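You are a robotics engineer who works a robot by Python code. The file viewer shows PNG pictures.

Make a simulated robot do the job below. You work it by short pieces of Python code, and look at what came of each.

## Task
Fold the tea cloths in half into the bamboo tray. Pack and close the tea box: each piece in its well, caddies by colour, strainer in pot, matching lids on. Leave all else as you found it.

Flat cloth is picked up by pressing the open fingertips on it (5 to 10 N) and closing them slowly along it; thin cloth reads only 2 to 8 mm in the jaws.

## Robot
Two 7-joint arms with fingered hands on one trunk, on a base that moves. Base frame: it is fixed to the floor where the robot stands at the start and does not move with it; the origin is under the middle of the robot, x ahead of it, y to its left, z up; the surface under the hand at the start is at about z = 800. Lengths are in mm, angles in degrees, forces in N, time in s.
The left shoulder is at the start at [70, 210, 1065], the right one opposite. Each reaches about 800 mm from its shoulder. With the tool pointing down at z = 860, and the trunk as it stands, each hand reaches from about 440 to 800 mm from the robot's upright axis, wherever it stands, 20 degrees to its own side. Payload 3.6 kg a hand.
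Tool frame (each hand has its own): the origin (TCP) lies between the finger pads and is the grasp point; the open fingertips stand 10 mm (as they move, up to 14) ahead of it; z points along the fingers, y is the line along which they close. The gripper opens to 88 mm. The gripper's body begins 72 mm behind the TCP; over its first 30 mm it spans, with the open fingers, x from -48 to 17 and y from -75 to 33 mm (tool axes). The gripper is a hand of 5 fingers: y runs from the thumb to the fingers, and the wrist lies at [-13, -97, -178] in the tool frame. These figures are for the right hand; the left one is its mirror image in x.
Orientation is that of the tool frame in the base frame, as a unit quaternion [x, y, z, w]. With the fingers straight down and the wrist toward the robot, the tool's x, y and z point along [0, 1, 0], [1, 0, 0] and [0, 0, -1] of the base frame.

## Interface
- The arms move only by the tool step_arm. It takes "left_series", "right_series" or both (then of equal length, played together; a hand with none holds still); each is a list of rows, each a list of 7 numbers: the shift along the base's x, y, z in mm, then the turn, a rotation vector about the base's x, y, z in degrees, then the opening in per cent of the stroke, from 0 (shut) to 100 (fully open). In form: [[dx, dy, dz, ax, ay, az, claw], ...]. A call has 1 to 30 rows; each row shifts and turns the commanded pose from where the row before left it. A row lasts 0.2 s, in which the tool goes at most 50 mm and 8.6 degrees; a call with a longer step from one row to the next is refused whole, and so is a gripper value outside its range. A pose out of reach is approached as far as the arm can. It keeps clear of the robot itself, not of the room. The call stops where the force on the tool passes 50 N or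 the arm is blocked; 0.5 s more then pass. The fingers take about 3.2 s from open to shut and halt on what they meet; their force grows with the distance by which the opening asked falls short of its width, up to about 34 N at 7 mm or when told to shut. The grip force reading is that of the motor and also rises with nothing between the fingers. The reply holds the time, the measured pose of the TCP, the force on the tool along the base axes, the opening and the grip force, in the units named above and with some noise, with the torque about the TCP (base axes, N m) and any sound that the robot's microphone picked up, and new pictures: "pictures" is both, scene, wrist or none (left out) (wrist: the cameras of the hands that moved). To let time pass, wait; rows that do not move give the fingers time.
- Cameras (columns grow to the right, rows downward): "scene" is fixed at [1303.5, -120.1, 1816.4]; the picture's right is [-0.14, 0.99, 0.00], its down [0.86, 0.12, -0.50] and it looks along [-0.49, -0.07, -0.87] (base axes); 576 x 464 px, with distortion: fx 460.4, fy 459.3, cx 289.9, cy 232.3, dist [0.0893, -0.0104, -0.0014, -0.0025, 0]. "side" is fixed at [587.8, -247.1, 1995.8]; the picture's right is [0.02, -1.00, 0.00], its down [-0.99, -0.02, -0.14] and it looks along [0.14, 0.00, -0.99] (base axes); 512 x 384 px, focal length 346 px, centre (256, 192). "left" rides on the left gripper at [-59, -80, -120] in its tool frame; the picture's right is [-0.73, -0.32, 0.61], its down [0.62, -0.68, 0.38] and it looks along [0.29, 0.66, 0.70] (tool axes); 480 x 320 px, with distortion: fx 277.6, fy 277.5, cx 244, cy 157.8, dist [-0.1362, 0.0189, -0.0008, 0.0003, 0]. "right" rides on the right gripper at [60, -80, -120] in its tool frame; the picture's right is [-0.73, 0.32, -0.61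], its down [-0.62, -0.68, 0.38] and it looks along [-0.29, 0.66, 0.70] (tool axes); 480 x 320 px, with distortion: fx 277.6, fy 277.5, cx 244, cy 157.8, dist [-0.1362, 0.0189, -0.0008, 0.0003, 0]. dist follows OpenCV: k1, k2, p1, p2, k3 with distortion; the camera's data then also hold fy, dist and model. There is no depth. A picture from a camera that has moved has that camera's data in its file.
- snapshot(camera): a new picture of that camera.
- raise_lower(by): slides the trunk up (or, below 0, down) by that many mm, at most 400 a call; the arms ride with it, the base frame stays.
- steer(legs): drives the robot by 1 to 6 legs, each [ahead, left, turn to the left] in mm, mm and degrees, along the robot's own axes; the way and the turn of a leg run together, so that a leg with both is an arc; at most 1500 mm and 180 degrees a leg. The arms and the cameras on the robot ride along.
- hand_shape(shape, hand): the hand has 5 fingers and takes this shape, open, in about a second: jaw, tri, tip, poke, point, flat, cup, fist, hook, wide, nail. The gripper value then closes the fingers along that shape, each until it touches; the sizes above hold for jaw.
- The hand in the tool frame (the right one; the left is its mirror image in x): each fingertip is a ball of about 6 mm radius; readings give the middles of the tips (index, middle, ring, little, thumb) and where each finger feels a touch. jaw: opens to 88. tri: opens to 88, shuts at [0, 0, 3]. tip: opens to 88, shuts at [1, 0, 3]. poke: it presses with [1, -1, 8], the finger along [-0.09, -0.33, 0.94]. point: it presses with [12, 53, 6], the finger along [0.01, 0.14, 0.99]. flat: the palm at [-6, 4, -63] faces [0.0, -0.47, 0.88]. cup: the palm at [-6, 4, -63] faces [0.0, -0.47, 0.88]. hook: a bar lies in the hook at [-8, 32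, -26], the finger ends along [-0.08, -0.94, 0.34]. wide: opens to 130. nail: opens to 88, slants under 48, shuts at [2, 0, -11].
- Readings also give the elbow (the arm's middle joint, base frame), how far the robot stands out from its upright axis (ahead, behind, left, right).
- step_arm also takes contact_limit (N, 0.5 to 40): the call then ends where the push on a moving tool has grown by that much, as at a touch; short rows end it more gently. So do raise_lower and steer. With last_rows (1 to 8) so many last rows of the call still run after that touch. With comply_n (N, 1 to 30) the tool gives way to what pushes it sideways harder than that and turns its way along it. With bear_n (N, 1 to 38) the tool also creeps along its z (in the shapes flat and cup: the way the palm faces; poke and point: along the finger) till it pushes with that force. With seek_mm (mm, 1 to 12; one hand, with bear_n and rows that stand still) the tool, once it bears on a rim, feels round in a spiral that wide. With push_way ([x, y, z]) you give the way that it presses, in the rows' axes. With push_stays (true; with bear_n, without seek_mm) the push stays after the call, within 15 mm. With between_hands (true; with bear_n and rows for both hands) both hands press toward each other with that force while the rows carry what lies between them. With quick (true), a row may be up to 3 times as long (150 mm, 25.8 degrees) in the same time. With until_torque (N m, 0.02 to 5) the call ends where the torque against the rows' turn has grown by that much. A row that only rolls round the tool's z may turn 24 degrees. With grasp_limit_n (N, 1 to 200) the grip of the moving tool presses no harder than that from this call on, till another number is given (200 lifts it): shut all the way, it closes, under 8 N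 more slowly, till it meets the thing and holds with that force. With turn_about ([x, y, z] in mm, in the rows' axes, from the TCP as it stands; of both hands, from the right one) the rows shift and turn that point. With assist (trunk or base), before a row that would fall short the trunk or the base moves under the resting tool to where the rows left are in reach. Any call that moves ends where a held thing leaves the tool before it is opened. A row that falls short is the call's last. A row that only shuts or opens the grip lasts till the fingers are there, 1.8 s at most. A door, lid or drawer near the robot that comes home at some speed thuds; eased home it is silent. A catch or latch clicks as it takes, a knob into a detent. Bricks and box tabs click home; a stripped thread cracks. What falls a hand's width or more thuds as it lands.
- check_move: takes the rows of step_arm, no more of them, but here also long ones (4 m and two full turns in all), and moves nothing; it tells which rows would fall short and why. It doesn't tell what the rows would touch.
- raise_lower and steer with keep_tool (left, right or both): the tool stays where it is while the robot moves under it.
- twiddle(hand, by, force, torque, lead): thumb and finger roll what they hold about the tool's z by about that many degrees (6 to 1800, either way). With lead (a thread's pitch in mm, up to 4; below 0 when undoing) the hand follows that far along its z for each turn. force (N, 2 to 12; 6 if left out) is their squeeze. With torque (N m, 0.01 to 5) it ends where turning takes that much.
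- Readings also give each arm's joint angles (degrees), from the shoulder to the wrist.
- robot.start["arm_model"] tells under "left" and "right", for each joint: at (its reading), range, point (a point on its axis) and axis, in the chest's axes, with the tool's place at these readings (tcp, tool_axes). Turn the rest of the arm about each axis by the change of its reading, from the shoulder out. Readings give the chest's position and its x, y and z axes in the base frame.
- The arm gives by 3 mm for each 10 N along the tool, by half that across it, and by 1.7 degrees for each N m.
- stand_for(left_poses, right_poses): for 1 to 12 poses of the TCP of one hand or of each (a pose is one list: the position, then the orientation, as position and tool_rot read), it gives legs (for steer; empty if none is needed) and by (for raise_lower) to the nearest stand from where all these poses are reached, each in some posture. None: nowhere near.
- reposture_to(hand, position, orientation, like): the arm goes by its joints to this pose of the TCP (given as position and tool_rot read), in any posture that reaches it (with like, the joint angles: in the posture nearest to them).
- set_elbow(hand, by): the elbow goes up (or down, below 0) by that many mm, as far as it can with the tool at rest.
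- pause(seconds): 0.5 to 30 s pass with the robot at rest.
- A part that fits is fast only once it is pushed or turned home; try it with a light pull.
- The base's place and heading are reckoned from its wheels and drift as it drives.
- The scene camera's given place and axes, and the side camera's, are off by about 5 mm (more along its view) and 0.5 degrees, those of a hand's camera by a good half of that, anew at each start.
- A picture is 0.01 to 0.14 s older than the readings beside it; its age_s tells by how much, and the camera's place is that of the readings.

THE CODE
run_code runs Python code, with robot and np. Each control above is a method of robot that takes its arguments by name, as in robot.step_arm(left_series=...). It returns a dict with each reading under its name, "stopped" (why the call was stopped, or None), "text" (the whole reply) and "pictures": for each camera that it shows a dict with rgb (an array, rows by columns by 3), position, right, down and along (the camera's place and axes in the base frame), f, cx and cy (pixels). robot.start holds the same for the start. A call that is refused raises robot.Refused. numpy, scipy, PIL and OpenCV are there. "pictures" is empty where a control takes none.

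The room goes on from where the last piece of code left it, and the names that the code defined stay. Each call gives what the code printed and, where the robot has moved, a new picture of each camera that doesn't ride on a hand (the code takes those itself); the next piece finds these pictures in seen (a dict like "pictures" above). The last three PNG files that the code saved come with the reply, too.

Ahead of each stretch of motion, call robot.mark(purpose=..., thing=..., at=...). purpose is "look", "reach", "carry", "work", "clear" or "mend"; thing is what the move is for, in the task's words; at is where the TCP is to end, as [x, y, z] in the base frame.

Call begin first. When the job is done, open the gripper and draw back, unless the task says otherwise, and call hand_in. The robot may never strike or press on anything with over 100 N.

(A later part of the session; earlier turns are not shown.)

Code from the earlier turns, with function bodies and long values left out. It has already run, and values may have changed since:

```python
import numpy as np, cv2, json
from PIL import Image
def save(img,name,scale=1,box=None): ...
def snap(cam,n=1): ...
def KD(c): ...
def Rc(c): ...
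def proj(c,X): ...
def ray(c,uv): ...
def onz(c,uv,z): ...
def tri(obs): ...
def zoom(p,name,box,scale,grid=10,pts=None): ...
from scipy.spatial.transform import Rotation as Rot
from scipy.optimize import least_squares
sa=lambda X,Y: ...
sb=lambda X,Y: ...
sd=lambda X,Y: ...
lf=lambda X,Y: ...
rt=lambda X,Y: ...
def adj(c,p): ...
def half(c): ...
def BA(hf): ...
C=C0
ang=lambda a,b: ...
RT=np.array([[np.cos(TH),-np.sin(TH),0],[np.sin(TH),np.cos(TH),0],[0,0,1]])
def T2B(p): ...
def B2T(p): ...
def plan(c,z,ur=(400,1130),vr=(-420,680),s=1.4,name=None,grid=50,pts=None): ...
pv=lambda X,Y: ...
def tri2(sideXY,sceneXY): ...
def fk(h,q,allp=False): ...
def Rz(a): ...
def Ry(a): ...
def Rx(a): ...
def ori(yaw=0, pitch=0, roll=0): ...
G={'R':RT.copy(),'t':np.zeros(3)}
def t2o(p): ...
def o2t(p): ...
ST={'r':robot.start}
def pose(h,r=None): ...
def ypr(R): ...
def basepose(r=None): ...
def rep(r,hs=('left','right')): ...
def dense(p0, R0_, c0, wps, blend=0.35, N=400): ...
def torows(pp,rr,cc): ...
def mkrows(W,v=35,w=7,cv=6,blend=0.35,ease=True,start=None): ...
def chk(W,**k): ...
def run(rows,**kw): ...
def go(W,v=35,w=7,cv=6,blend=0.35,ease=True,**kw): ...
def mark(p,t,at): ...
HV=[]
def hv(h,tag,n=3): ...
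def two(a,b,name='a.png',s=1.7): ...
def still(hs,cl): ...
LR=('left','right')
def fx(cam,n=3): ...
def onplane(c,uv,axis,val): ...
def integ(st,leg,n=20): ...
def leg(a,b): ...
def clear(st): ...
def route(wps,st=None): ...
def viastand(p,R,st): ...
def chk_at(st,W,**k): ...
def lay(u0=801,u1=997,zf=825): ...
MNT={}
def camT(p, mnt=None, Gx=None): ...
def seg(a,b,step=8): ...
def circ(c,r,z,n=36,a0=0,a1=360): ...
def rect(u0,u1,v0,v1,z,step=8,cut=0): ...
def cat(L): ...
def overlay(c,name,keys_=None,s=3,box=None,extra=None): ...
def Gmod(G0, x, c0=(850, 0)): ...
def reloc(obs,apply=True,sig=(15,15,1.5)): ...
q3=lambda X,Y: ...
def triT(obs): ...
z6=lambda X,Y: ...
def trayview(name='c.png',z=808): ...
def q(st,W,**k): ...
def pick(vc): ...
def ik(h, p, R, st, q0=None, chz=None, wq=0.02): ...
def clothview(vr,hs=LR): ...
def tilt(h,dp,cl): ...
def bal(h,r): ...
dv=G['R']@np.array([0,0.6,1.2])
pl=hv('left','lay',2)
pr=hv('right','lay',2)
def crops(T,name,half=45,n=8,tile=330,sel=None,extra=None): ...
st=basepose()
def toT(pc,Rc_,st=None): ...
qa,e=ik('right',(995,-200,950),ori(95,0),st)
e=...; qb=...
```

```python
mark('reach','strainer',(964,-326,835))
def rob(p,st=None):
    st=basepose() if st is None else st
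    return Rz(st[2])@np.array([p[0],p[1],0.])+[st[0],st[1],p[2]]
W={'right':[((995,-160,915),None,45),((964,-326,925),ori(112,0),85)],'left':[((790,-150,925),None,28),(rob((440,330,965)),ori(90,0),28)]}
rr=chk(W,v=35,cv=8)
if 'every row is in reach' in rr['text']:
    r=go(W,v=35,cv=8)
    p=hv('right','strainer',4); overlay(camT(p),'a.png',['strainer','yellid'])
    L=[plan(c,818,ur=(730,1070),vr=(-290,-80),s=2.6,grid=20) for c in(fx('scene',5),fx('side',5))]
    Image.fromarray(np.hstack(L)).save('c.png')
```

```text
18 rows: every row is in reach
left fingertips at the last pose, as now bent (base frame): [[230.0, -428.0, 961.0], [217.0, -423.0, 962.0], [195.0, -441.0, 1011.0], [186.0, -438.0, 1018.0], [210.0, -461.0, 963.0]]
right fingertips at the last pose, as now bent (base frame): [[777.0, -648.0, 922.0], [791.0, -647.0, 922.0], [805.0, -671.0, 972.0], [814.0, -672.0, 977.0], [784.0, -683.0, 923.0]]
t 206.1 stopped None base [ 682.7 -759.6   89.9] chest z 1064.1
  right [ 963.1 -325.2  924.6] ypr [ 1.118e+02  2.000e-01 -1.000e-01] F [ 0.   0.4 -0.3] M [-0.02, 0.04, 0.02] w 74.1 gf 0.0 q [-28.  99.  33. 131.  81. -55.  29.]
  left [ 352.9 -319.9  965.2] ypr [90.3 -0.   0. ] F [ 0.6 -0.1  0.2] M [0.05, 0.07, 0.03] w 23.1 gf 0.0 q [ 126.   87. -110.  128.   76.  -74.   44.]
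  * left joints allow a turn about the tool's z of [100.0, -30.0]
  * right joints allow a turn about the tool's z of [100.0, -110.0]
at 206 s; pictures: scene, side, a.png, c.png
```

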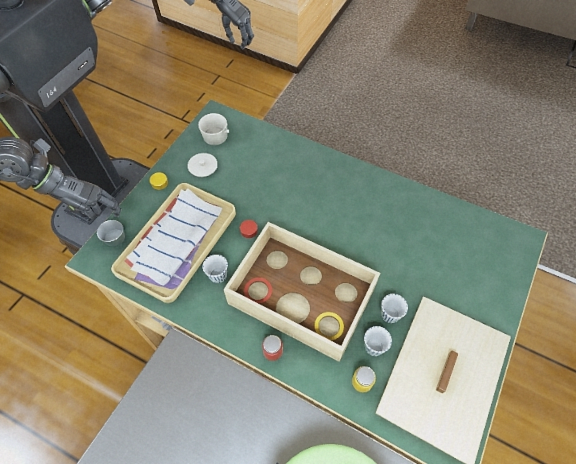

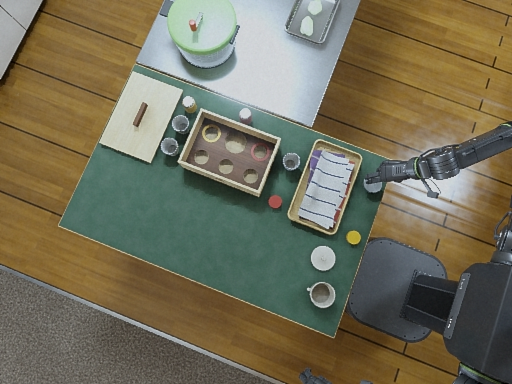

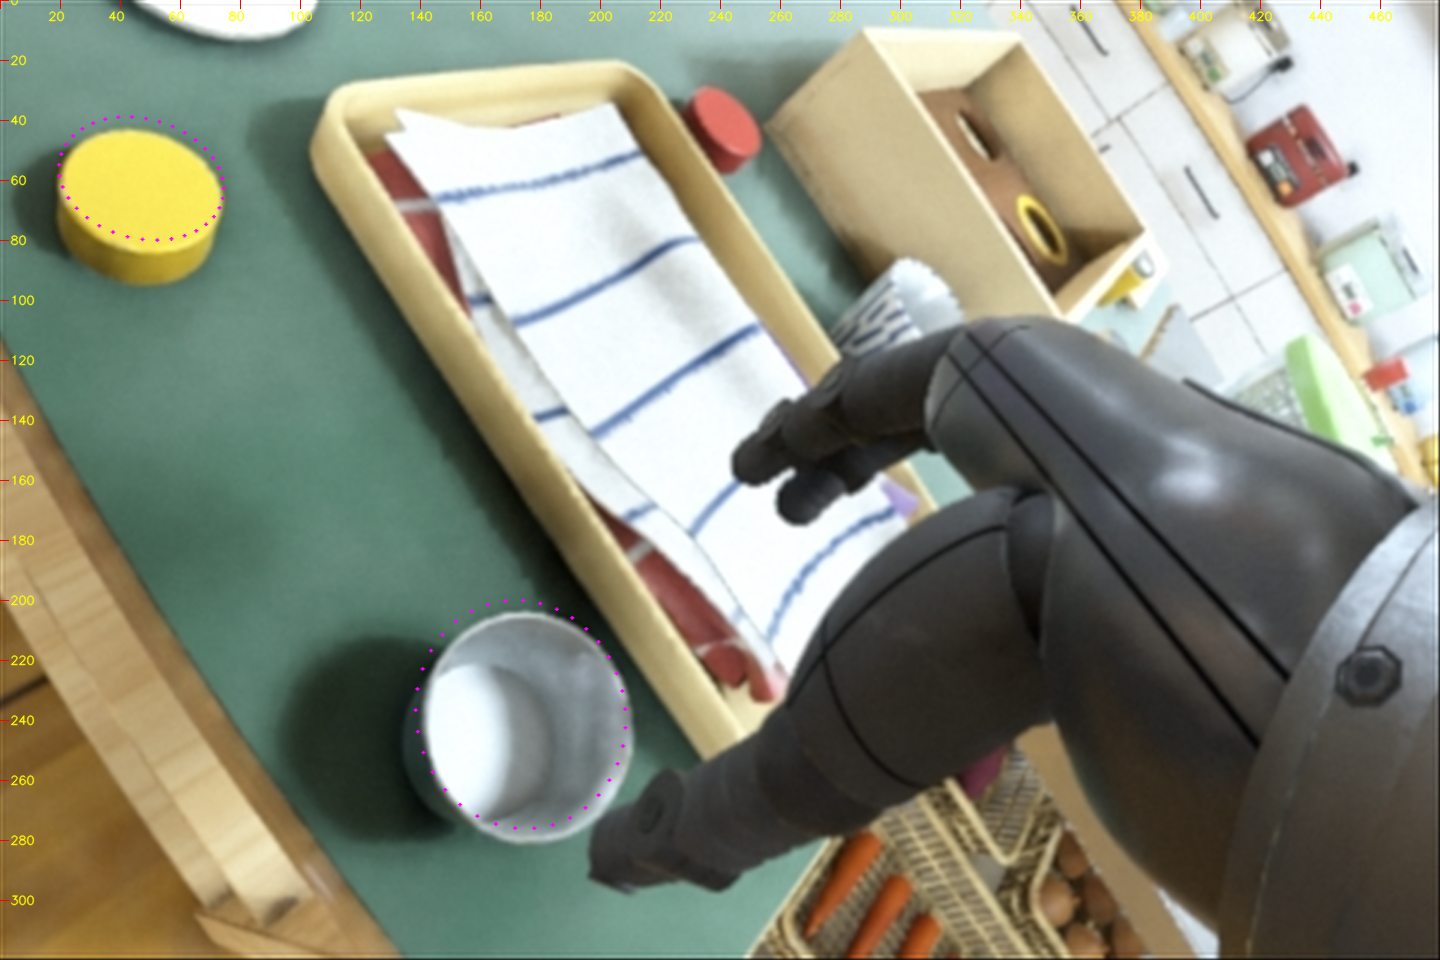

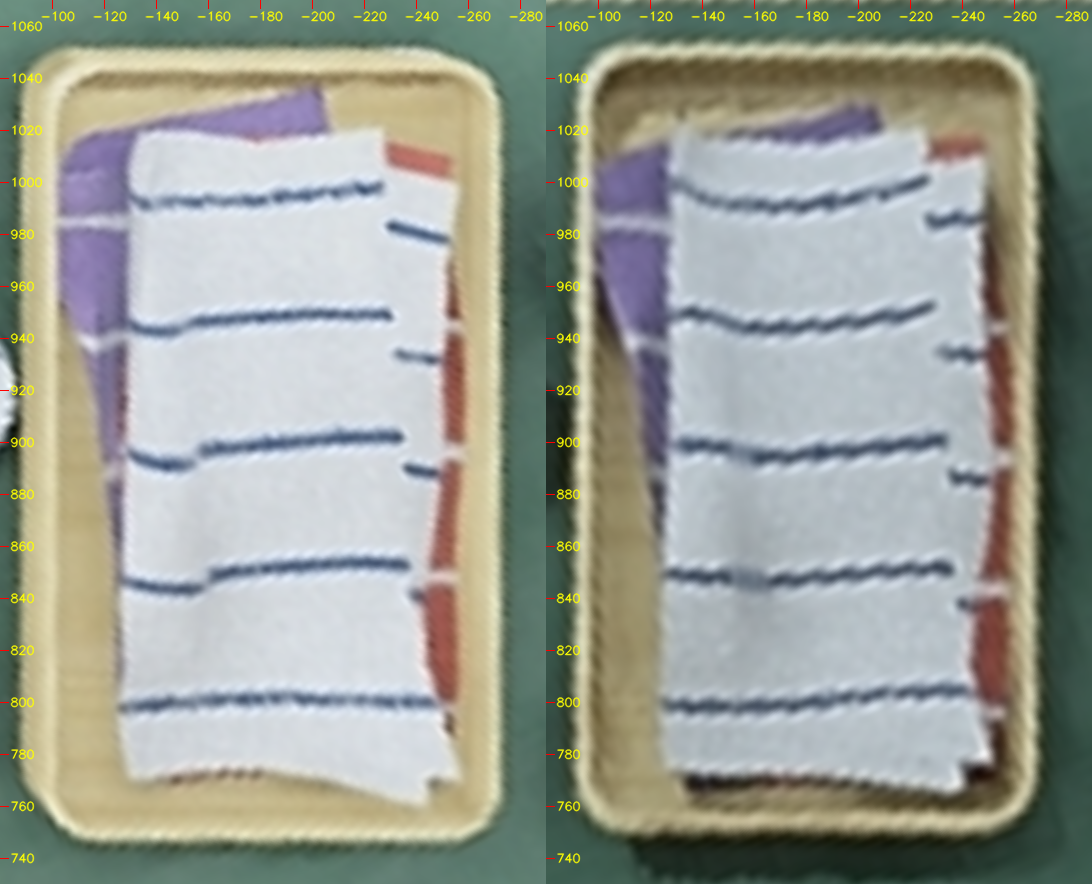

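```python
def camTool(p,m=None):
    h=p['hand'];m=MNT[h] if m is None else m
    Rt=Rot.from_quat(p['st'][h+'_tool_rot']).as_matrix();P=np.array(p['st'][h+'_position'])
    c=dict(p);c['position']=Rt.T@(np.array(p['position'])-P)
    for k in('right','down','along'): c[k]=Rt.T@np.array(p[k])
    return adj(c,m)
def ball(c,X,r,n=40):
    d=np.array(X)-c['position'];d/=np.linalg.norm(d);a=np.cross(d,[0,0,1.]);a/=np.linalg.norm(a);b=np.cross(d,a);t=np.linspace(0,2*np.pi,n,endpoint=False)
    return np.array(X)+r*(np.cos(t)[:,None]*a+np.sin(t)[:,None]*b)
for i in (1,32,60,72,73): print(i,HV[i]['tag'],camTool(HV[i],np.zeros(6))['position'].round(2),camTool(HV[i],np.zeros(6))['along'].round(3))
ims=[]
for i in (1,32,60,72):
    p=HV[i];c=camTool(p);t=np.array(p['st']['right_fingertips'])
    ims.append(zoom(c,None,(180,130,300,310),3.6,20,proj(c,np.vstack([ball(c,t[k],6,20) for k in(0,1,4)]))))
ims2=[]
for i in (1,32,60,72):
    p=HV[i];c=camTool(p,np.zeros(6));t=np.array(p['st']['right_fingertips'])
    ims2.append(zoom(c,None,(180,130,300,310),3.6,20,proj(c,np.vstack([ball(c,t[k],6,20) for k in(0,1,4)]))))
Image.fromarray(np.vstack([np.hstack(ims),np.hstack(ims2)])).save('a.png')
```

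```text
1 pre1 [  60.18  -78.9  -120.79] [-0.29   0.656  0.697]
32 A2 [  60.24  -79.18 -120.64] [-0.29   0.657  0.696]
60 A3 [  60.12  -79.41 -120.51] [-0.289  0.658  0.695]
72 lay [  59.22  -79.05 -120.72] [-0.291  0.656  0.696]
73 strainer [  59.14  -79.28 -120.64] [-0.291  0.657  0.695]
at 206 s; pictures: a.png
```

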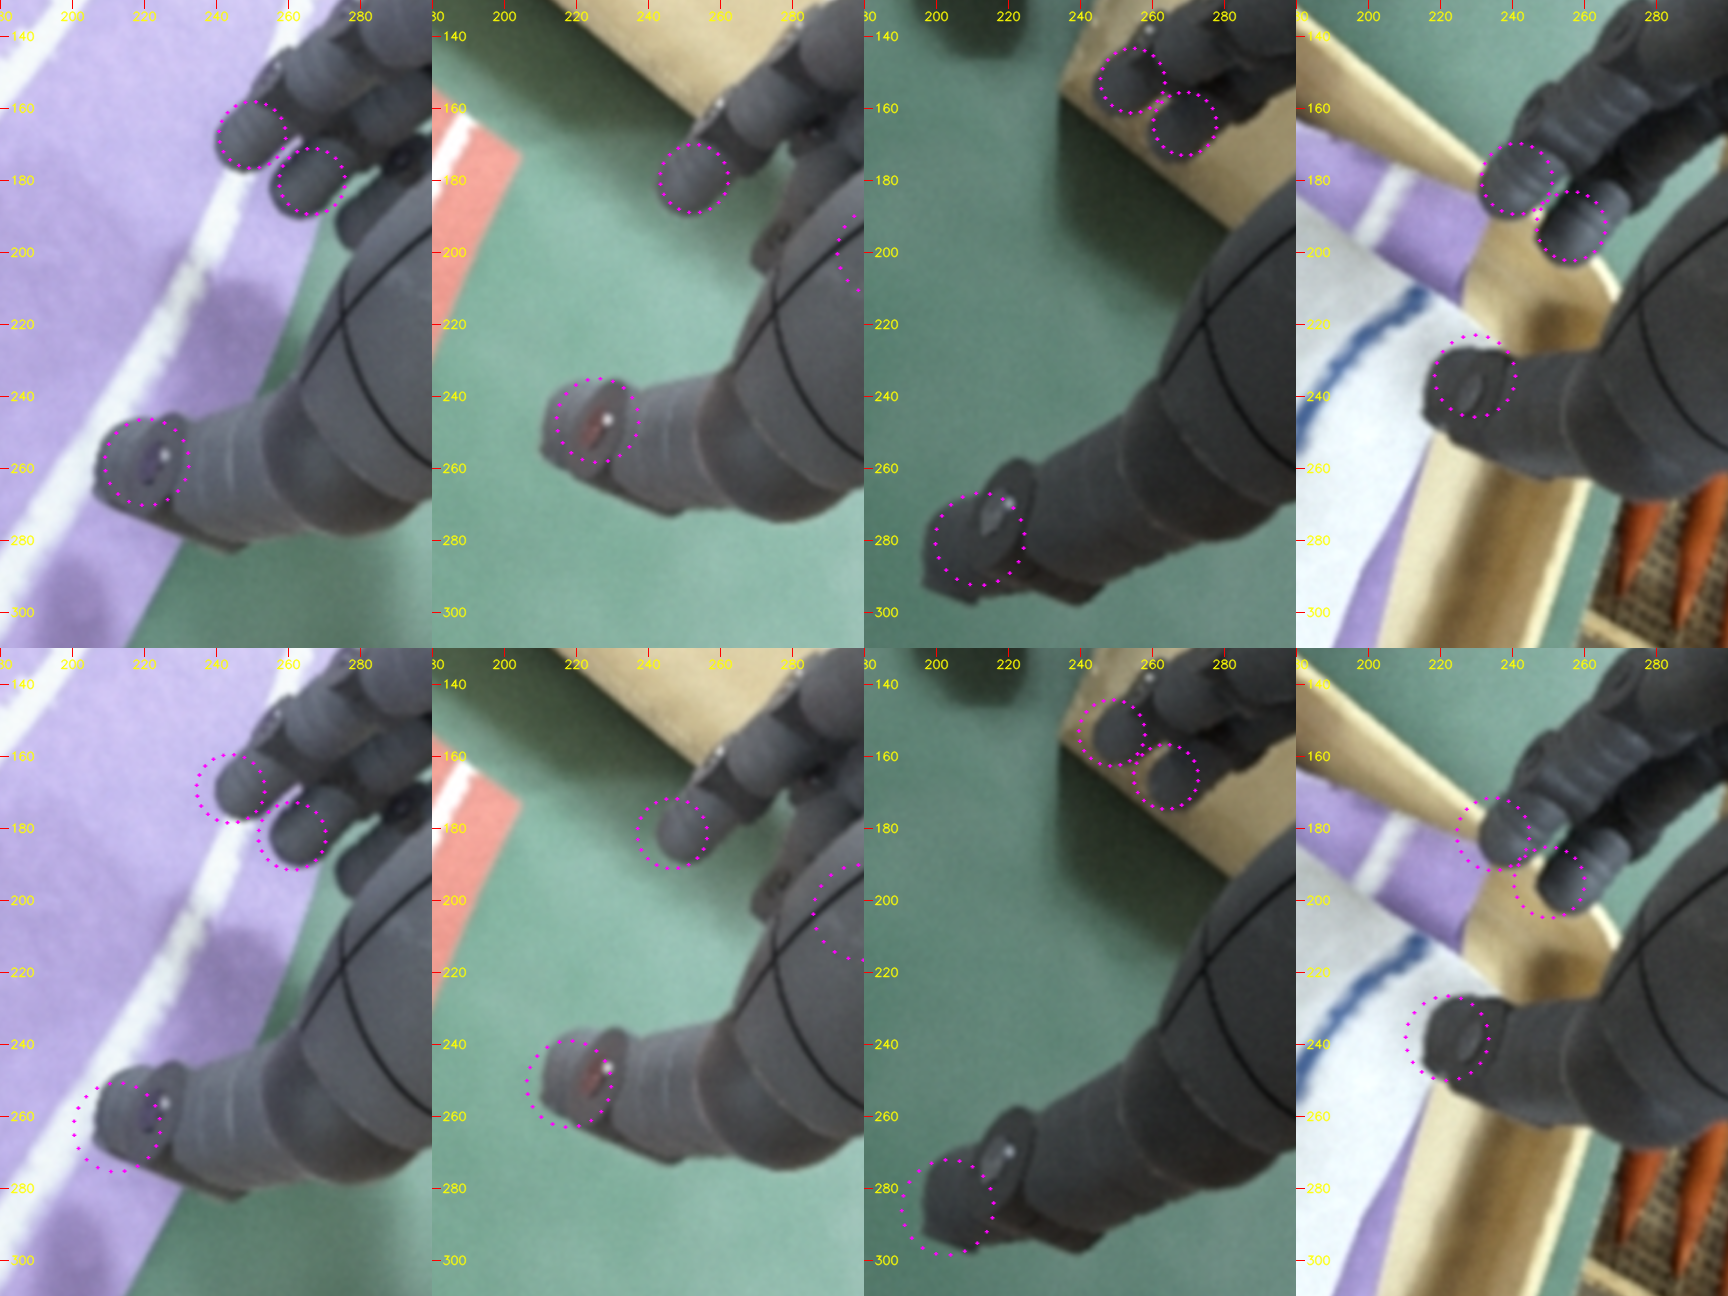

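```python
from scipy.ndimage import map_coordinates, gaussian_filter
CT={}
for h in LR:
    cs=[camTool(p) for p in HV if p['hand']==h]
    R_=Rot.from_matrix([Rot.from_matrix(Rc(c)).as_matrix() for c in cs]).mean().as_matrix()
    CT[h]={'position':np.mean([c['position'] for c in cs],0),'R':R_}
CT['right']['position']+=0.65*CT['right']['R'][0]-0.45*CT['right']['R'][1]
print(CT)
def cam(p):
    h=p['hand'];Gx=p['G'];M=RT@Gx['R'].T
    Rt=M@Rot.from_quat(p['st'][h+'_tool_rot']).as_matrix();P=M@(np.array(p['st'][h+'_position'])-Gx['t'])
    c=dict(p);c['position']=P+Rt@CT[h]['position']
    c['right'],c['down'],c['along']=CT[h]['R']@Rt.T
    return c
camT0=camT
def camT(p,mnt=None,Gx=None): return cam(p if Gx is None else dict(p,G=Gx))
def edges(c,P,Tn,rng=4,mask=None,mode='grad',sig=0.6):
    # P,Tn in table frame; returns edge pixel, unit normal, strength
    uv=proj(c,T2B(P));t=proj(c,T2B(P+Tn*0.5))-uv;t/=np.linalg.norm(t,axis=1,keepdims=True);n=np.c_[t[:,1],-t[:,0]]
    if '_g' not in c: c['_g']=gaussian_filter(c['rgb'].astype(float),(sig,sig,0))
    s=np.arange(-rng,rng+0.01,0.25);prof=0
    for o in(-1,0,1):
        xy=uv[:,None]+s[None,:,None]*n[:,None]+o*t[:,None]
        prof=prof+np.stack([map_coordinates(c['_g'][...,k],[xy[...,1],xy[...,0]],order=3 ,mode='nearest') for k in range(3)],-1)/3
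    g=np.linalg.norm(np.gradient(prof,axis=1),axis=2)*4 if mode=='grad' else prof.mean(2)
    gw=g*np.exp(-0.5*(s/(rng*0.9))**2) if mode=='grad' else g
    k=np.argmax(gw,1)
    for i in range(len(k)):
        while 0<k[i]<len(s)-1 and max(g[i,k[i]-1],g[i,k[i]+1])>g[i,k[i]]: k[i]+=1 if g[i,k[i]+1]>g[i,k[i]-1] else -1
    H,W_=c['rgb'].shape[:2];e=uv+s[k][:,None]*n;st_=g[np.arange(len(k)),k]
    ok=(k>0)&(k<len(s)-1)&(e[:,0]>2)&(e[:,0]<W_-3)&(e[:,1]>2)&(e[:,1]<H-3)&(st_>5)
    if c.get('hand'):
        ei=np.clip(np.round(e).astype(int),0,[W_-1,H-1]);ok&=~handmask(c)[ei[:,1],ei[:,0]]
    return e,n,ok
def handmask(c):
    if '_m' in c: return c['_m']
    h=c['hand'];ct=dict(c,position=CT[h]['position'],right=CT[h]['R'][0],down=CT[h]['R'][1],along=CT[h]['R'][2])
    m=np.zeros((320,480),np.uint8);f=(lambda x:x) if h=='right' else (lambda x:488-x)
    poly=np.array([(f(x),y) for x,y in[(308,112),(335,102),(365,108),(480,165),(495,165),(495,330),(398,330),(345,245),(290,283),(250,268),(262,200),(300,160)]],np.int32);cv2.fillPoly(m,[poly],1)
    t=np.array(c['st'][h+'_fingertips']);uv=proj(ct,t)
    for k,b,w in((0,(315,130),27),(1,(320,150),25),(2,(320,165),25),(4,(275,245),36)):
        cv2.line(m,tuple(int(x) for x in uv[k]),(int(f(b[0])),b[1]),1,w)
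    c['_m']=m>0;return c['_m']
def fitcirc(cs,x0,free=(0,1,3),rngs=(5,3,2),arc=(0,360),mode='grad',name=None,show=1.6,quiet=False):
    # x=(u,v,z,r)
    x=np.array(x0,float);free=list(free);cs=cs if isinstance(cs,list) else [cs]
    for rng in rngs:
        P,Tn=circ(x[:2],x[3],x[2],72,*arc);E=[edges(c,P,Tn,rng,mode=mode) for c in cs]
        def res(y):
            xx=x.copy();xx[free]=y;P,_=circ(xx[:2],xx[3],xx[2],72,*arc)
            return np.concatenate([(((proj(c,T2B(P))-e)*n).sum(1))[ok] for c,(e,n,ok) in zip(cs,E)])
        s=least_squares(res,x[free],loss='cauchy',f_scale=0.5);x[free]=s.x
    if not quiet: print('circle',x.round(1),'n',len(s.fun),'med',np.median(np.abs(s.fun)).round(2))
    if name:
        ims=[]
        for c in cs:
            uv=proj(c,T2B(circ(x[:2],x[3],x[2],48,*arc)[0]));m=proj(c,T2B(x[:3]))[0];hp=np.abs(uv-m).max()*show
            ims.append(cv2.resize(zoom(c,None,(m[0]-hp,m[1]-hp,m[0]+hp,m[1]+hp),560/(2*hp)+1e-6,0,uv),(560,560)))
        if name=='ret': return x,ims
        Image.fromarray(np.hstack(ims)).save(name)
    return x
c1=cam(p)
xs,i1=fitcirc(c1,(966,-327,836,30),name='ret')
xy,i2=fitcirc(c1,(774,-330,816.5,23),name='ret')
Image.fromarray(np.hstack(i1+i2)).save('a.png')
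qa=np.array(ST['r']['right_joint angles']);qb,e=ik('right',(964,-326,925),ori(112,0),basepose(),q0=[100,80,-95,130,82,-60,22]);print(qa,qb.round())
print([toT(*fk('right',qa+(qb-qa)*t))[0].round().tolist() for t in np.linspace(0,1,7)])
```

```text
{'left': {'position': array([ -61.67631122,  -78.37203751, -119.83316984]), 'R': array([[-0.72800015, -0.31792368,  0.60740456],
       [ 0.62118793, -0.68075079,  0.38820602],
       [ 0.29007125,  0.65992643,  0.69307704]])}, 'right': {'position': array([  62.72102912,  -83.42124561, -121.57917805]), 'R': array([[-0.72589742,  0.32459122, -0.60639383],
       [-0.62469279, -0.68005028,  0.38378448],
       [-0.28780522,  0.65739801,  0.69641655]])}}
numpy/_core/fromnumeric.py:3860: RuntimeWarning: Mean of empty slice.
  return _methods._mean(a, axis=axis, dtype=dtype,
numpy/_core/_methods.py:144: RuntimeWarning: invalid value encountered in scalar divide
  ret = ret.dtype.type(ret / rcount)
circle [ 966. -327.  836.   30.] n 0 med nan
circle [ 774.  -330.   816.5   23. ] n 0 med nan
Traceback (most recent call last):
  File "code64", line 65, in <module>
    xy,i2=fitcirc(c1,(774,-330,816.5,23),name='ret')
          ~~~~~~~^^^^^^^^^^^^^^^^^^^^^^^^^^^^^^^^^^^
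  File "code64", line 59, in fitcirc
    ims.append(cv2.resize(zoom(c,None,(m[0]-hp,m[1]-hp,m[0]+hp,m[1]+hp),560/(2*hp)+1e-6,0,uv),(560,560)))
                          ~~~~^^^^^^^^^^^^^^^^^^^^^^^^^^^^^^^^^^^^^^^^^^^^^^^^^^^^^^^^^^^^^^^
  File "code3", line 8, in zoom
    a=cv2.warpAffine(np.ascontiguousarray(img),M,(W,H),flags=cv2.INTER_LANCZOS4|cv2.WARP_INVERSE_MAP)
cv2.error: OpenCV(4.12.0) :-1: error: (-5:Bad argument) in function 'warpAffine'
> Overload resolution failed:
>  - Can't parse 'dsize'. Sequence item with index 0 has a wrong type
>  - Can't parse 'dsize'. Sequence item with index 0 has a wrong type
at 206 s; pictures: none, as the robot has not moved
```

```python
c1=cam(HV[73])
xs,i1=fitcirc(c1,(966,-327,836,30),name='ret')
xy,i2=fitcirc(c1,(774,-330,816.5,23),name='ret')
Image.fromarray(np.hstack(i1+i2)).save('a.png')
qa=np.array(ST['r']['right_joint angles']);qb,e=ik('right',(964,-326,925),ori(112,0),basepose(),q0=[100,80,-95,130,82,-60,22]);print(qa,qb.round())
print([toT(*fk('right',qa+(qb-qa)*t))[0].round().tolist() for t in np.linspace(0,1,7)])
```

```text
circle [ 967.2 -325.5  836.    30.7] n 65 med 0.25
circle [ 774.6 -330.8  816.5   22.6] n 72 med 0.01
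[-28.3  98.7  32.9 130.8  81.3 -54.6  29.1] [101.  86. -94. 131.  80. -61.  27.]
[[961.0, -323.0, 927.0], [983.0, -327.0, 928.0], [992.0, -331.0, 926.0], [991.0, -332.0, 923.0], [982.0, -331.0, 921.0], [971.0, -328.0, 922.0], [964.0, -326.0, 925.0]]
at 206 s; pictures: a.png
```

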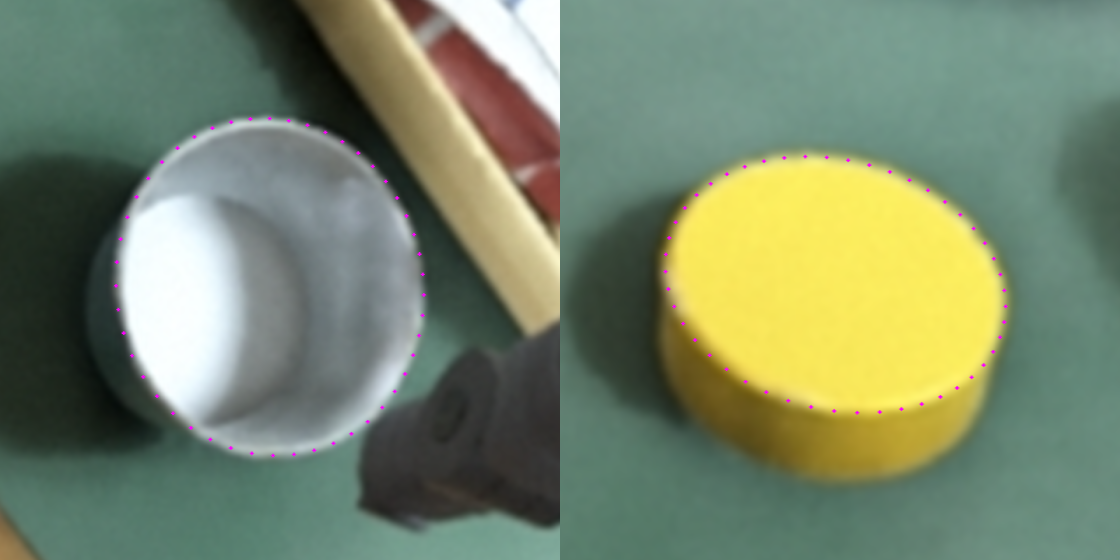

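```python
def quat(R): return [float(x) for x in Rot.from_matrix(G['R']@R).as_quat()]
r=rep(robot.reposture_to(hand='right',position=[float(x) for x in t2o((967,-325.5,915))],orientation=quat(ori(112,0)),like=[101,86,-94,131,80,-61,27]),['right'])
r=go({'right':[((967,-325.5,862),ori(112,0),85)]},v=20)
p2=hv('right','strainer',4);c2=cam(p2)
xs=fitcirc([c1,c2],xs,free=(0,1,2,3),name='a.png')
print(fitcirc([c1,c2],(xs[0],xs[1],802,26),free=(0,1,2,3),name='b.png'))
print(r['right_fingertips'])
```

```text
t 209.6 stopped None base [ 682.7 -759.6   89.9] chest z 1066.0
  right [ 967.1 -325.2  915.1] ypr [111.8   0.    0.3] F [ 0.8 -0.3 -0.9] M [0.13, 0.07, 0.02] w 74.1 gf 0.0 q [ 54.  84. -46. 130.  77. -64.  26.]
t 211.1 stopped None base [ 682.7 -759.6   89.9] chest z 1066.1
  right [ 967.1 -326.   862.5] ypr [112.3  -0.   -0.2] F [-0.7  0.6 -0.4] M [-0.07, -0.02, 0.0] w 74.1 gf 0.1 q [ 47.  85. -51. 131.  69. -56.  27.]
  * right joints allow a turn about the tool's z of [30.0, -70.0]
circle [ 967.5 -323.8  832.5   31.3] n 115 med 0.25
circle [ 968.4 -321.7  796.2   27.3] n 102 med 0.3
[ 968.3893865  -321.70870453  796.22173159   27.27232745]
[[7.1, 42.2, 3.1], [-7.2, 43.8, 3.4], [-21.7, -6.2, -47.3], [-29.6, -7.3, -52.0], [-0.6, -43.7, 1.9]]
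at 211 s; pictures: scene, side, a.png, b.png
```

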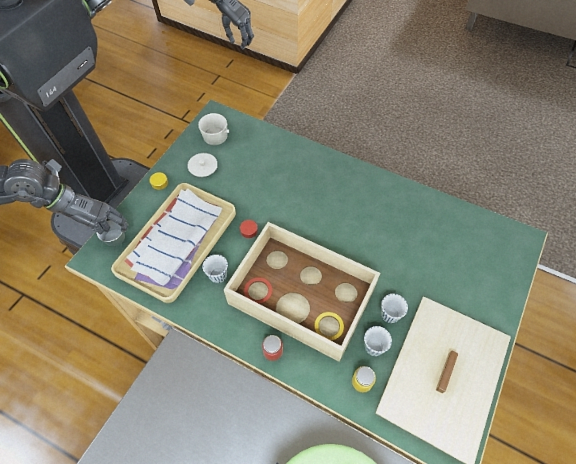

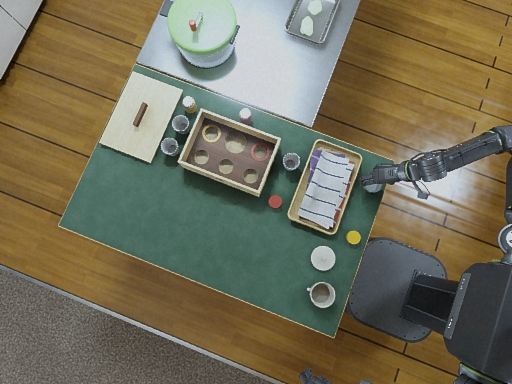

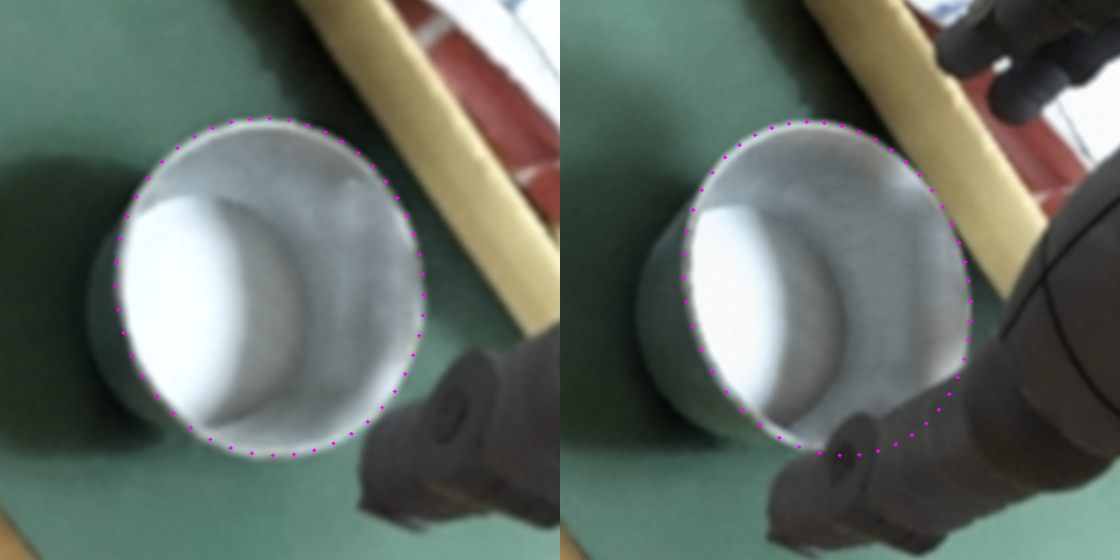

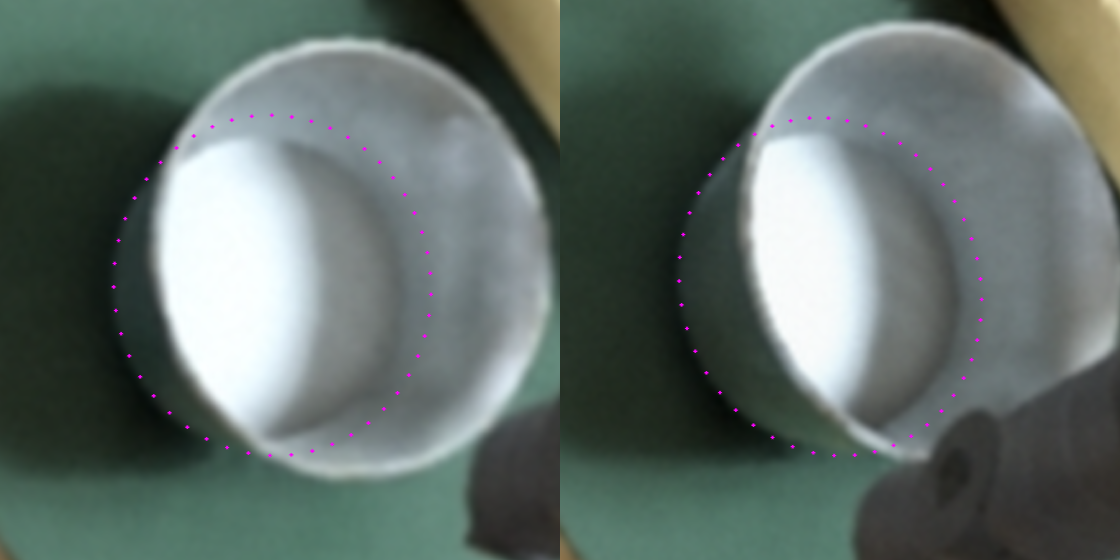

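```python
W2={'right':[((967.3,-324.6,890),None,0),((900,-322,915),ori(115,0),0),((625,-305,925),ori(132,0),0)]}
chk({'right':[((967.3,-324.6,832),ori(112,0),80)]+W2['right']+[((560,-288,900),ori(135,0),0),((560,-288,858),None,0)]})
r=go({'right':[((967.3,-324.6,832),ori(112,0),80)]},v=10)
r=run(still(['right'],[0,0]),grasp_limit_n=8);print(r['right_fingertips'])
p3=hv('right','strainer held',3);save(p3['rgb'],'a.png',2.5)
```

```text
30 rows: every row is in reach
right fingertips at the last pose, as now bent (base frame): [[397.0, -450.0, 855.0], [410.0, -444.0, 855.0], [443.0, -483.0, 905.0], [451.0, -480.0, 910.0], [439.0, -526.0, 856.0]]
t 212.8 stopped None base [ 682.7 -759.6   89.9] chest z 1066.1
  right [ 967.1 -325.   831.7] ypr [ 1.118e+02 -0.000e+00 -1.000e-01] F [0.4 0.5 0.4] M [-0.06, 0.06, 0.05] w 70.6 gf 0.0 q [ 44.  84. -53. 130.  63. -52.  29.]
  * right joints allow a turn about the tool's z of [40.0, -80.0]
t 214.7 stopped None base [ 682.7 -759.6   89.9] chest z 1066.1
  right [ 967.5 -324.8  831.3] ypr [ 1.118e+02 -1.000e-01 -1.000e-01] F [0.7 0.2 0.3] M [-0.03, 0.08, 0.06] w 51.7 gf 8.1 q [ 44.  84. -53. 130.  63. -52.  29.]
  * left_mean force [0.39, -0.3, 0.64]
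  * right_mean force [0.39, -0.05, 0.27]
  * right_touch [[6.3, 26.9, 3.2], [-6.0, 28.2, 2.5], None, None, [0.1, -29.1, 1.9]]
  * right joints allow a turn about the tool's z of [40.0, -80.0]
[[8.2, 31.2, 4.1], [-7.4, 31.6, 3.6], [-21.3, -6.4, -51.1], [-30.5, -6.8, -56.0], [0.6, -33.1, 1.5]]
at 215 s; pictures: scene, side, a.png
```

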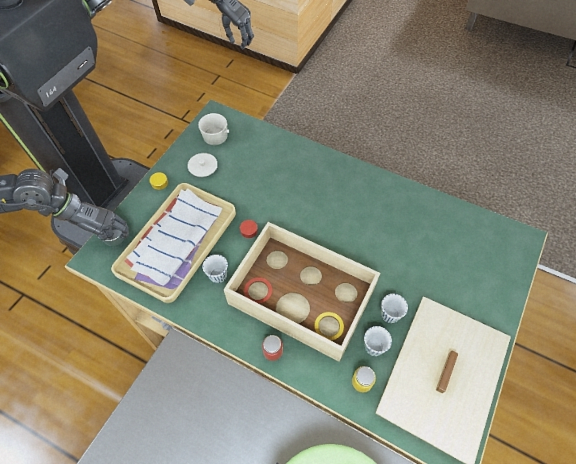

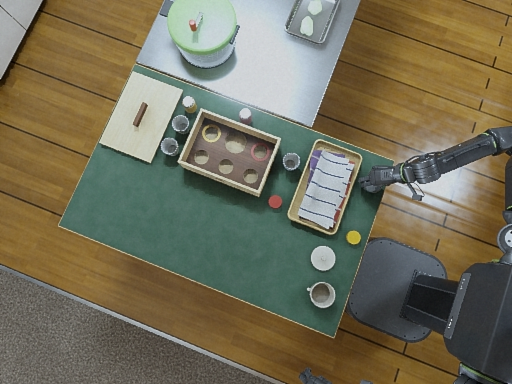

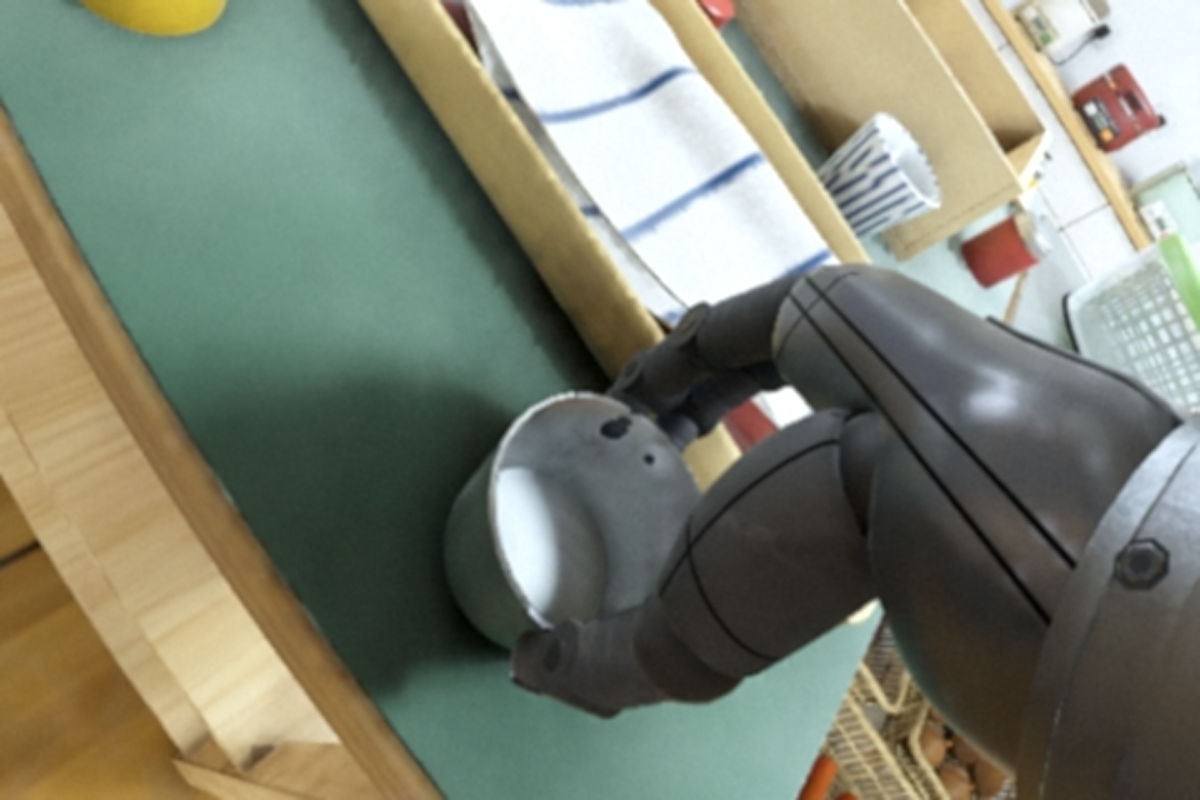

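```python
mark('carry','strainer',(560,-288,858))
r=go({'right':[((967.3,-324.6,890),None,0),((900,-322,915),ori(115,0),0),((610,-300,925),ori(132,0),0)]},v=30)
p4=hv('right','to pot',4);c4=cam(p4);overlay(c4,'a.png',['pot','potlid']);print(r['right_fingertips'])
```

```text
t 219.1 stopped None base [ 682.7 -759.6   89.9] chest z 1065.5
  right [ 609.7 -299.2  924.5] ypr [132.2   0.2   0.3] F [ 0.6 -0.2 -0.4] M [0.06, 0.06, 0.02] w 51.3 gf 7.8 q [ 94.  21. -88. 111.  66. -68.  53.]
  * right_touch [[7.5, 26.4, 2.9], [-5.8, 27.4, 1.6], None, None, [-0.3, -29.1, 2.1]]
  * right joints allow a turn about the tool's z of [90.0, -100.0]
[[8.2, 31.2, 4.1], [-7.4, 31.6, 3.6], [-22.5, -4.1, -55.1], [-31.0, -4.7, -58.5], [0.6, -33.1, 1.5]]
at 219 s; pictures: scene, side, a.png
```

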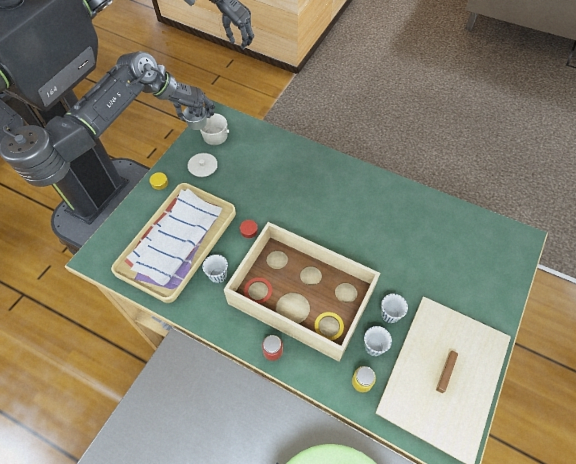

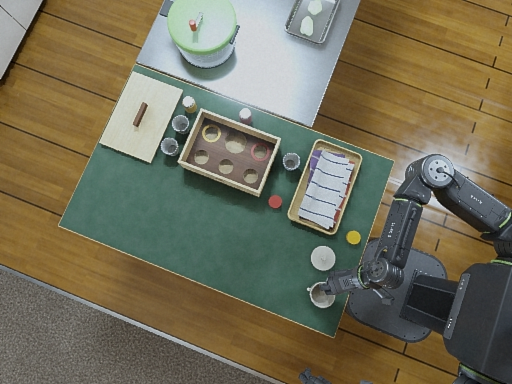

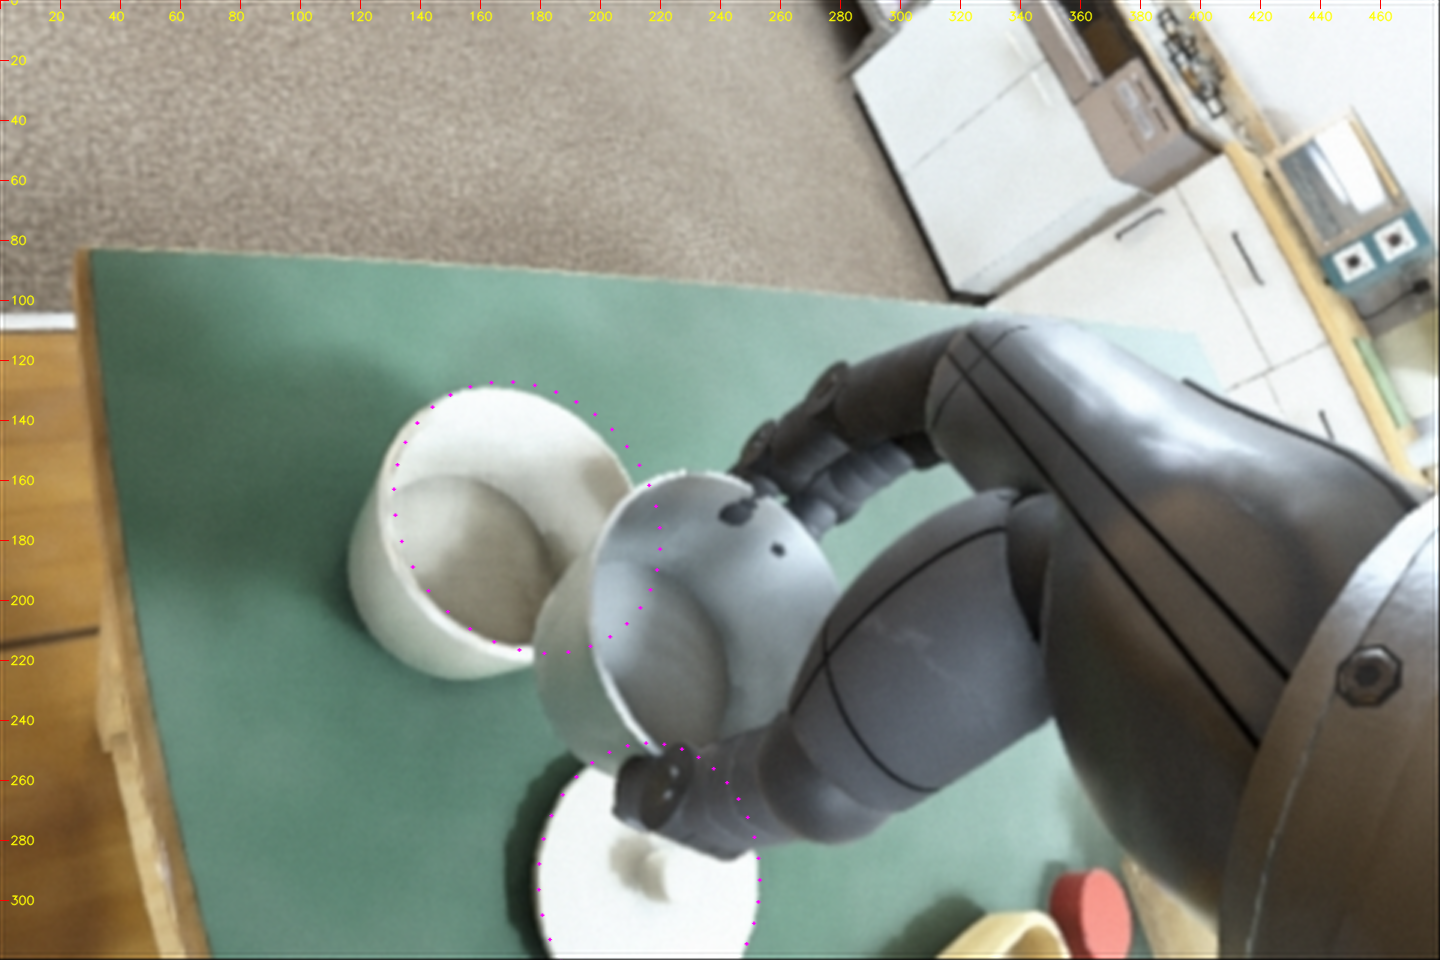

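```python
def vis_arc(c,x,step=15):
    return [(a,proj(c,T2B(circ(x[:2],x[3],x[2],1,a,a)[0]))[0].round().tolist()) for a in range(0,360,step*2)]
print(vis_arc(c4,(559,-292,851,40)))
xp,i1=fitcirc(c4,(559,-292,851,40),arc=(130,350),name='ret',rngs=(4,2,1.5))
xb,i2=fitcirc(c4,(xp[0],xp[1],800,35),arc=(235,330),free=(2,3),name='ret',rngs=(5,3,2))
P,R=pose('right')
xh,i3=fitcirc(c4,(P[0],P[1],P[2]+2.5,31),arc=(130,300),free=(0,1,2),name='ret',rngs=(4,2,1.5))
print(xh[:3]-P)
Image.fromarray(np.hstack(i1+i2+i3)).save('a.png')
print(fitcirc([C['scene'],C['side']],(559,-288,851,40),free=(0,1,2,3),name='b.png',rngs=(2,1.5)))
```

```text
[(0, [189.0, 218.0]), (30, [207.0, 206.0]), (60, [216.0, 187.0]), (90, [214.0, 166.0]), (120, [203.0, 146.0]), (150, [185.0, 132.0]), (180, [163.0, 127.0]), (210, [142.0, 134.0]), (240, [128.0, 152.0]), (270, [127.0, 177.0]), (300, [140.0, 202.0]), (330, [164.0, 217.0])]
circle [ 560.2 -292.8  851.    39.5] n 72 med 0.03
circle [ 560.2 -292.8  803.2   34.7] n 72 med 0.01
circle [ 611.4 -300.7  929.6   31. ] n 48 med 0.27
[ 1.78787567 -1.50361251  5.12524804]
circle [ 559.5 -288.2  851.3   39.9] n 141 med 0.23
[ 559.52122674 -288.22348625  851.26097906   39.86645727]
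at 219 s; pictures: a.png, b.png
```

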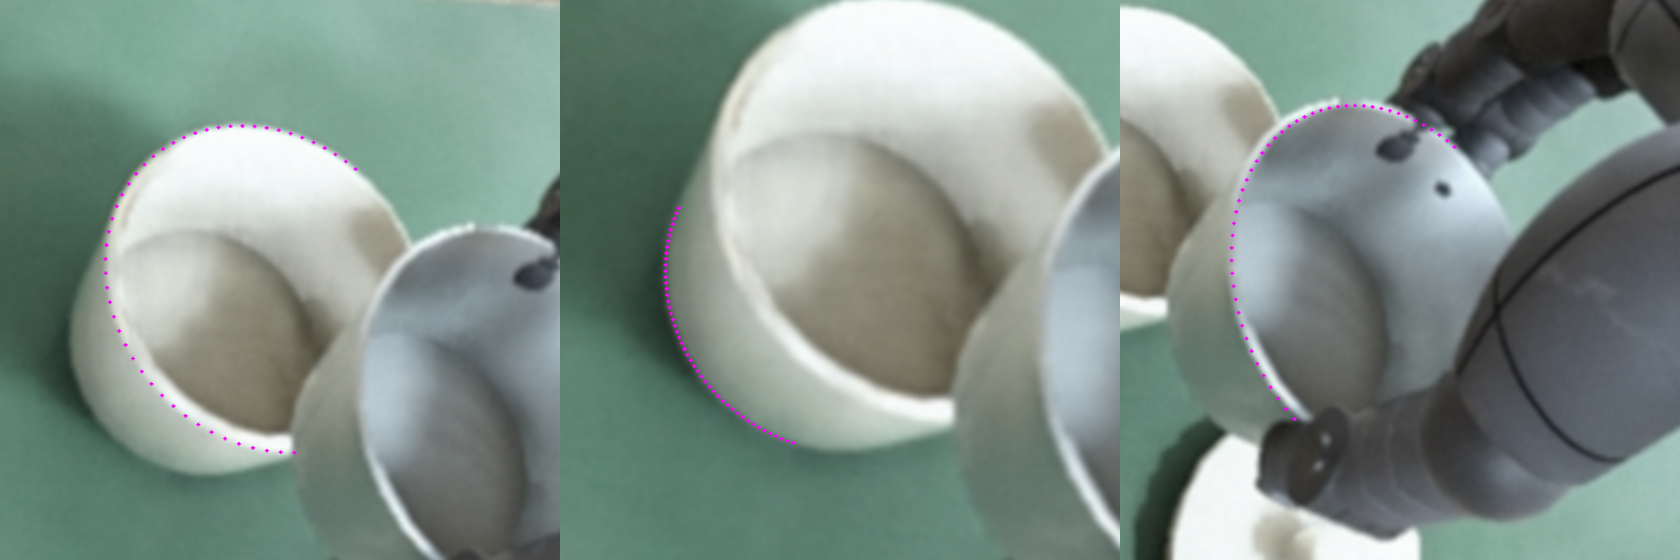

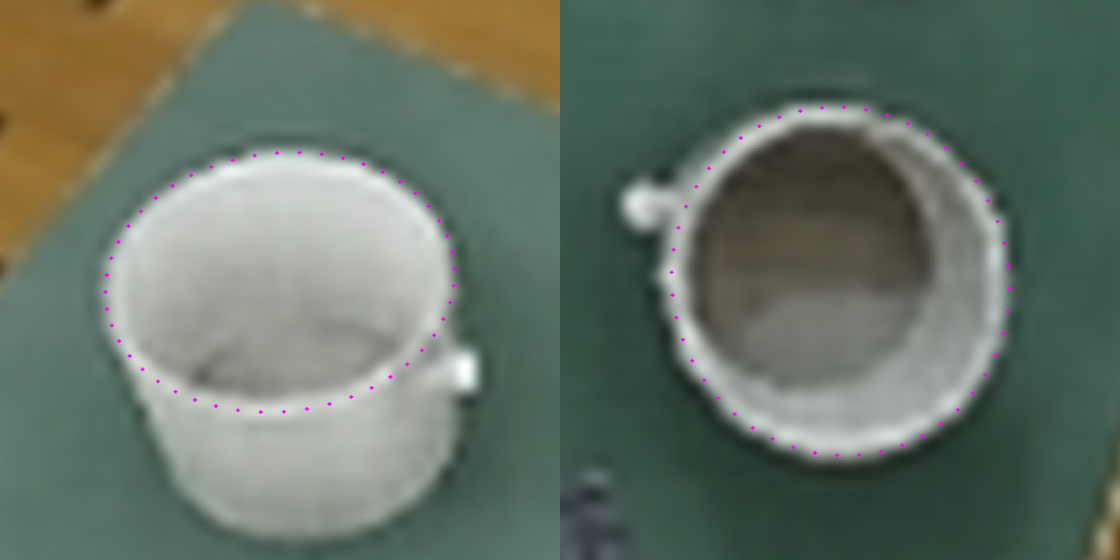

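```python
r=go({'right':[((559.5,-292.3,905),ori(133,0),0),((559.5,-292.3,880),None,0)]},v=18)
r=go({'right':[((559.5,-292.3,861.5),ori(133,0),0)]},v=5,contact_limit=3)
p5=hv('right','in pot',2);overlay(cam(p5),'a.png',[],extra=circ(xp[:2],39.5,851)[0])
```

```text
t 221.0 stopped None base [ 682.7 -759.6   89.9] chest z 1065.5
  right [ 559.5 -292.7  879.9] ypr [ 1.328e+02 -1.000e-01 -1.000e-01] F [-0.2 -0.1  0.3] M [-0.03, -0.04, 0.0] w 51.2 gf 8.1 q [ 90.  11. -91. 102.  60. -66.  54.]
  * right_touch [[6.9, 26.3, 2.7], [-6.3, 27.4, 2.6], None, None, [0.4, -29.8, 2.4]]
  * right joints allow a turn about the tool's z of [80.0, -100.0]
t 222.6 stopped None base [ 682.7 -759.6   89.9] chest z 1066.3
  right [ 559.8 -291.8  862. ] ypr [ 1.333e+02 -2.000e-01 -1.000e-01] F [-0.1  0.8 -0.9] M [-0.05, 0.05, 0.05] w 51.2 gf 8.1 q [ 88.  11. -93. 102.  58. -64.  55.]
  * right_touch [[7.1, 27.0, 3.2], [-6.2, 27.8, 3.7], None, None, [-0.3, -29.6, 2.2]]
  * right joints allow a turn about the tool's z of [80.0, -100.0]
at 223 s; pictures: scene, side, a.png
```

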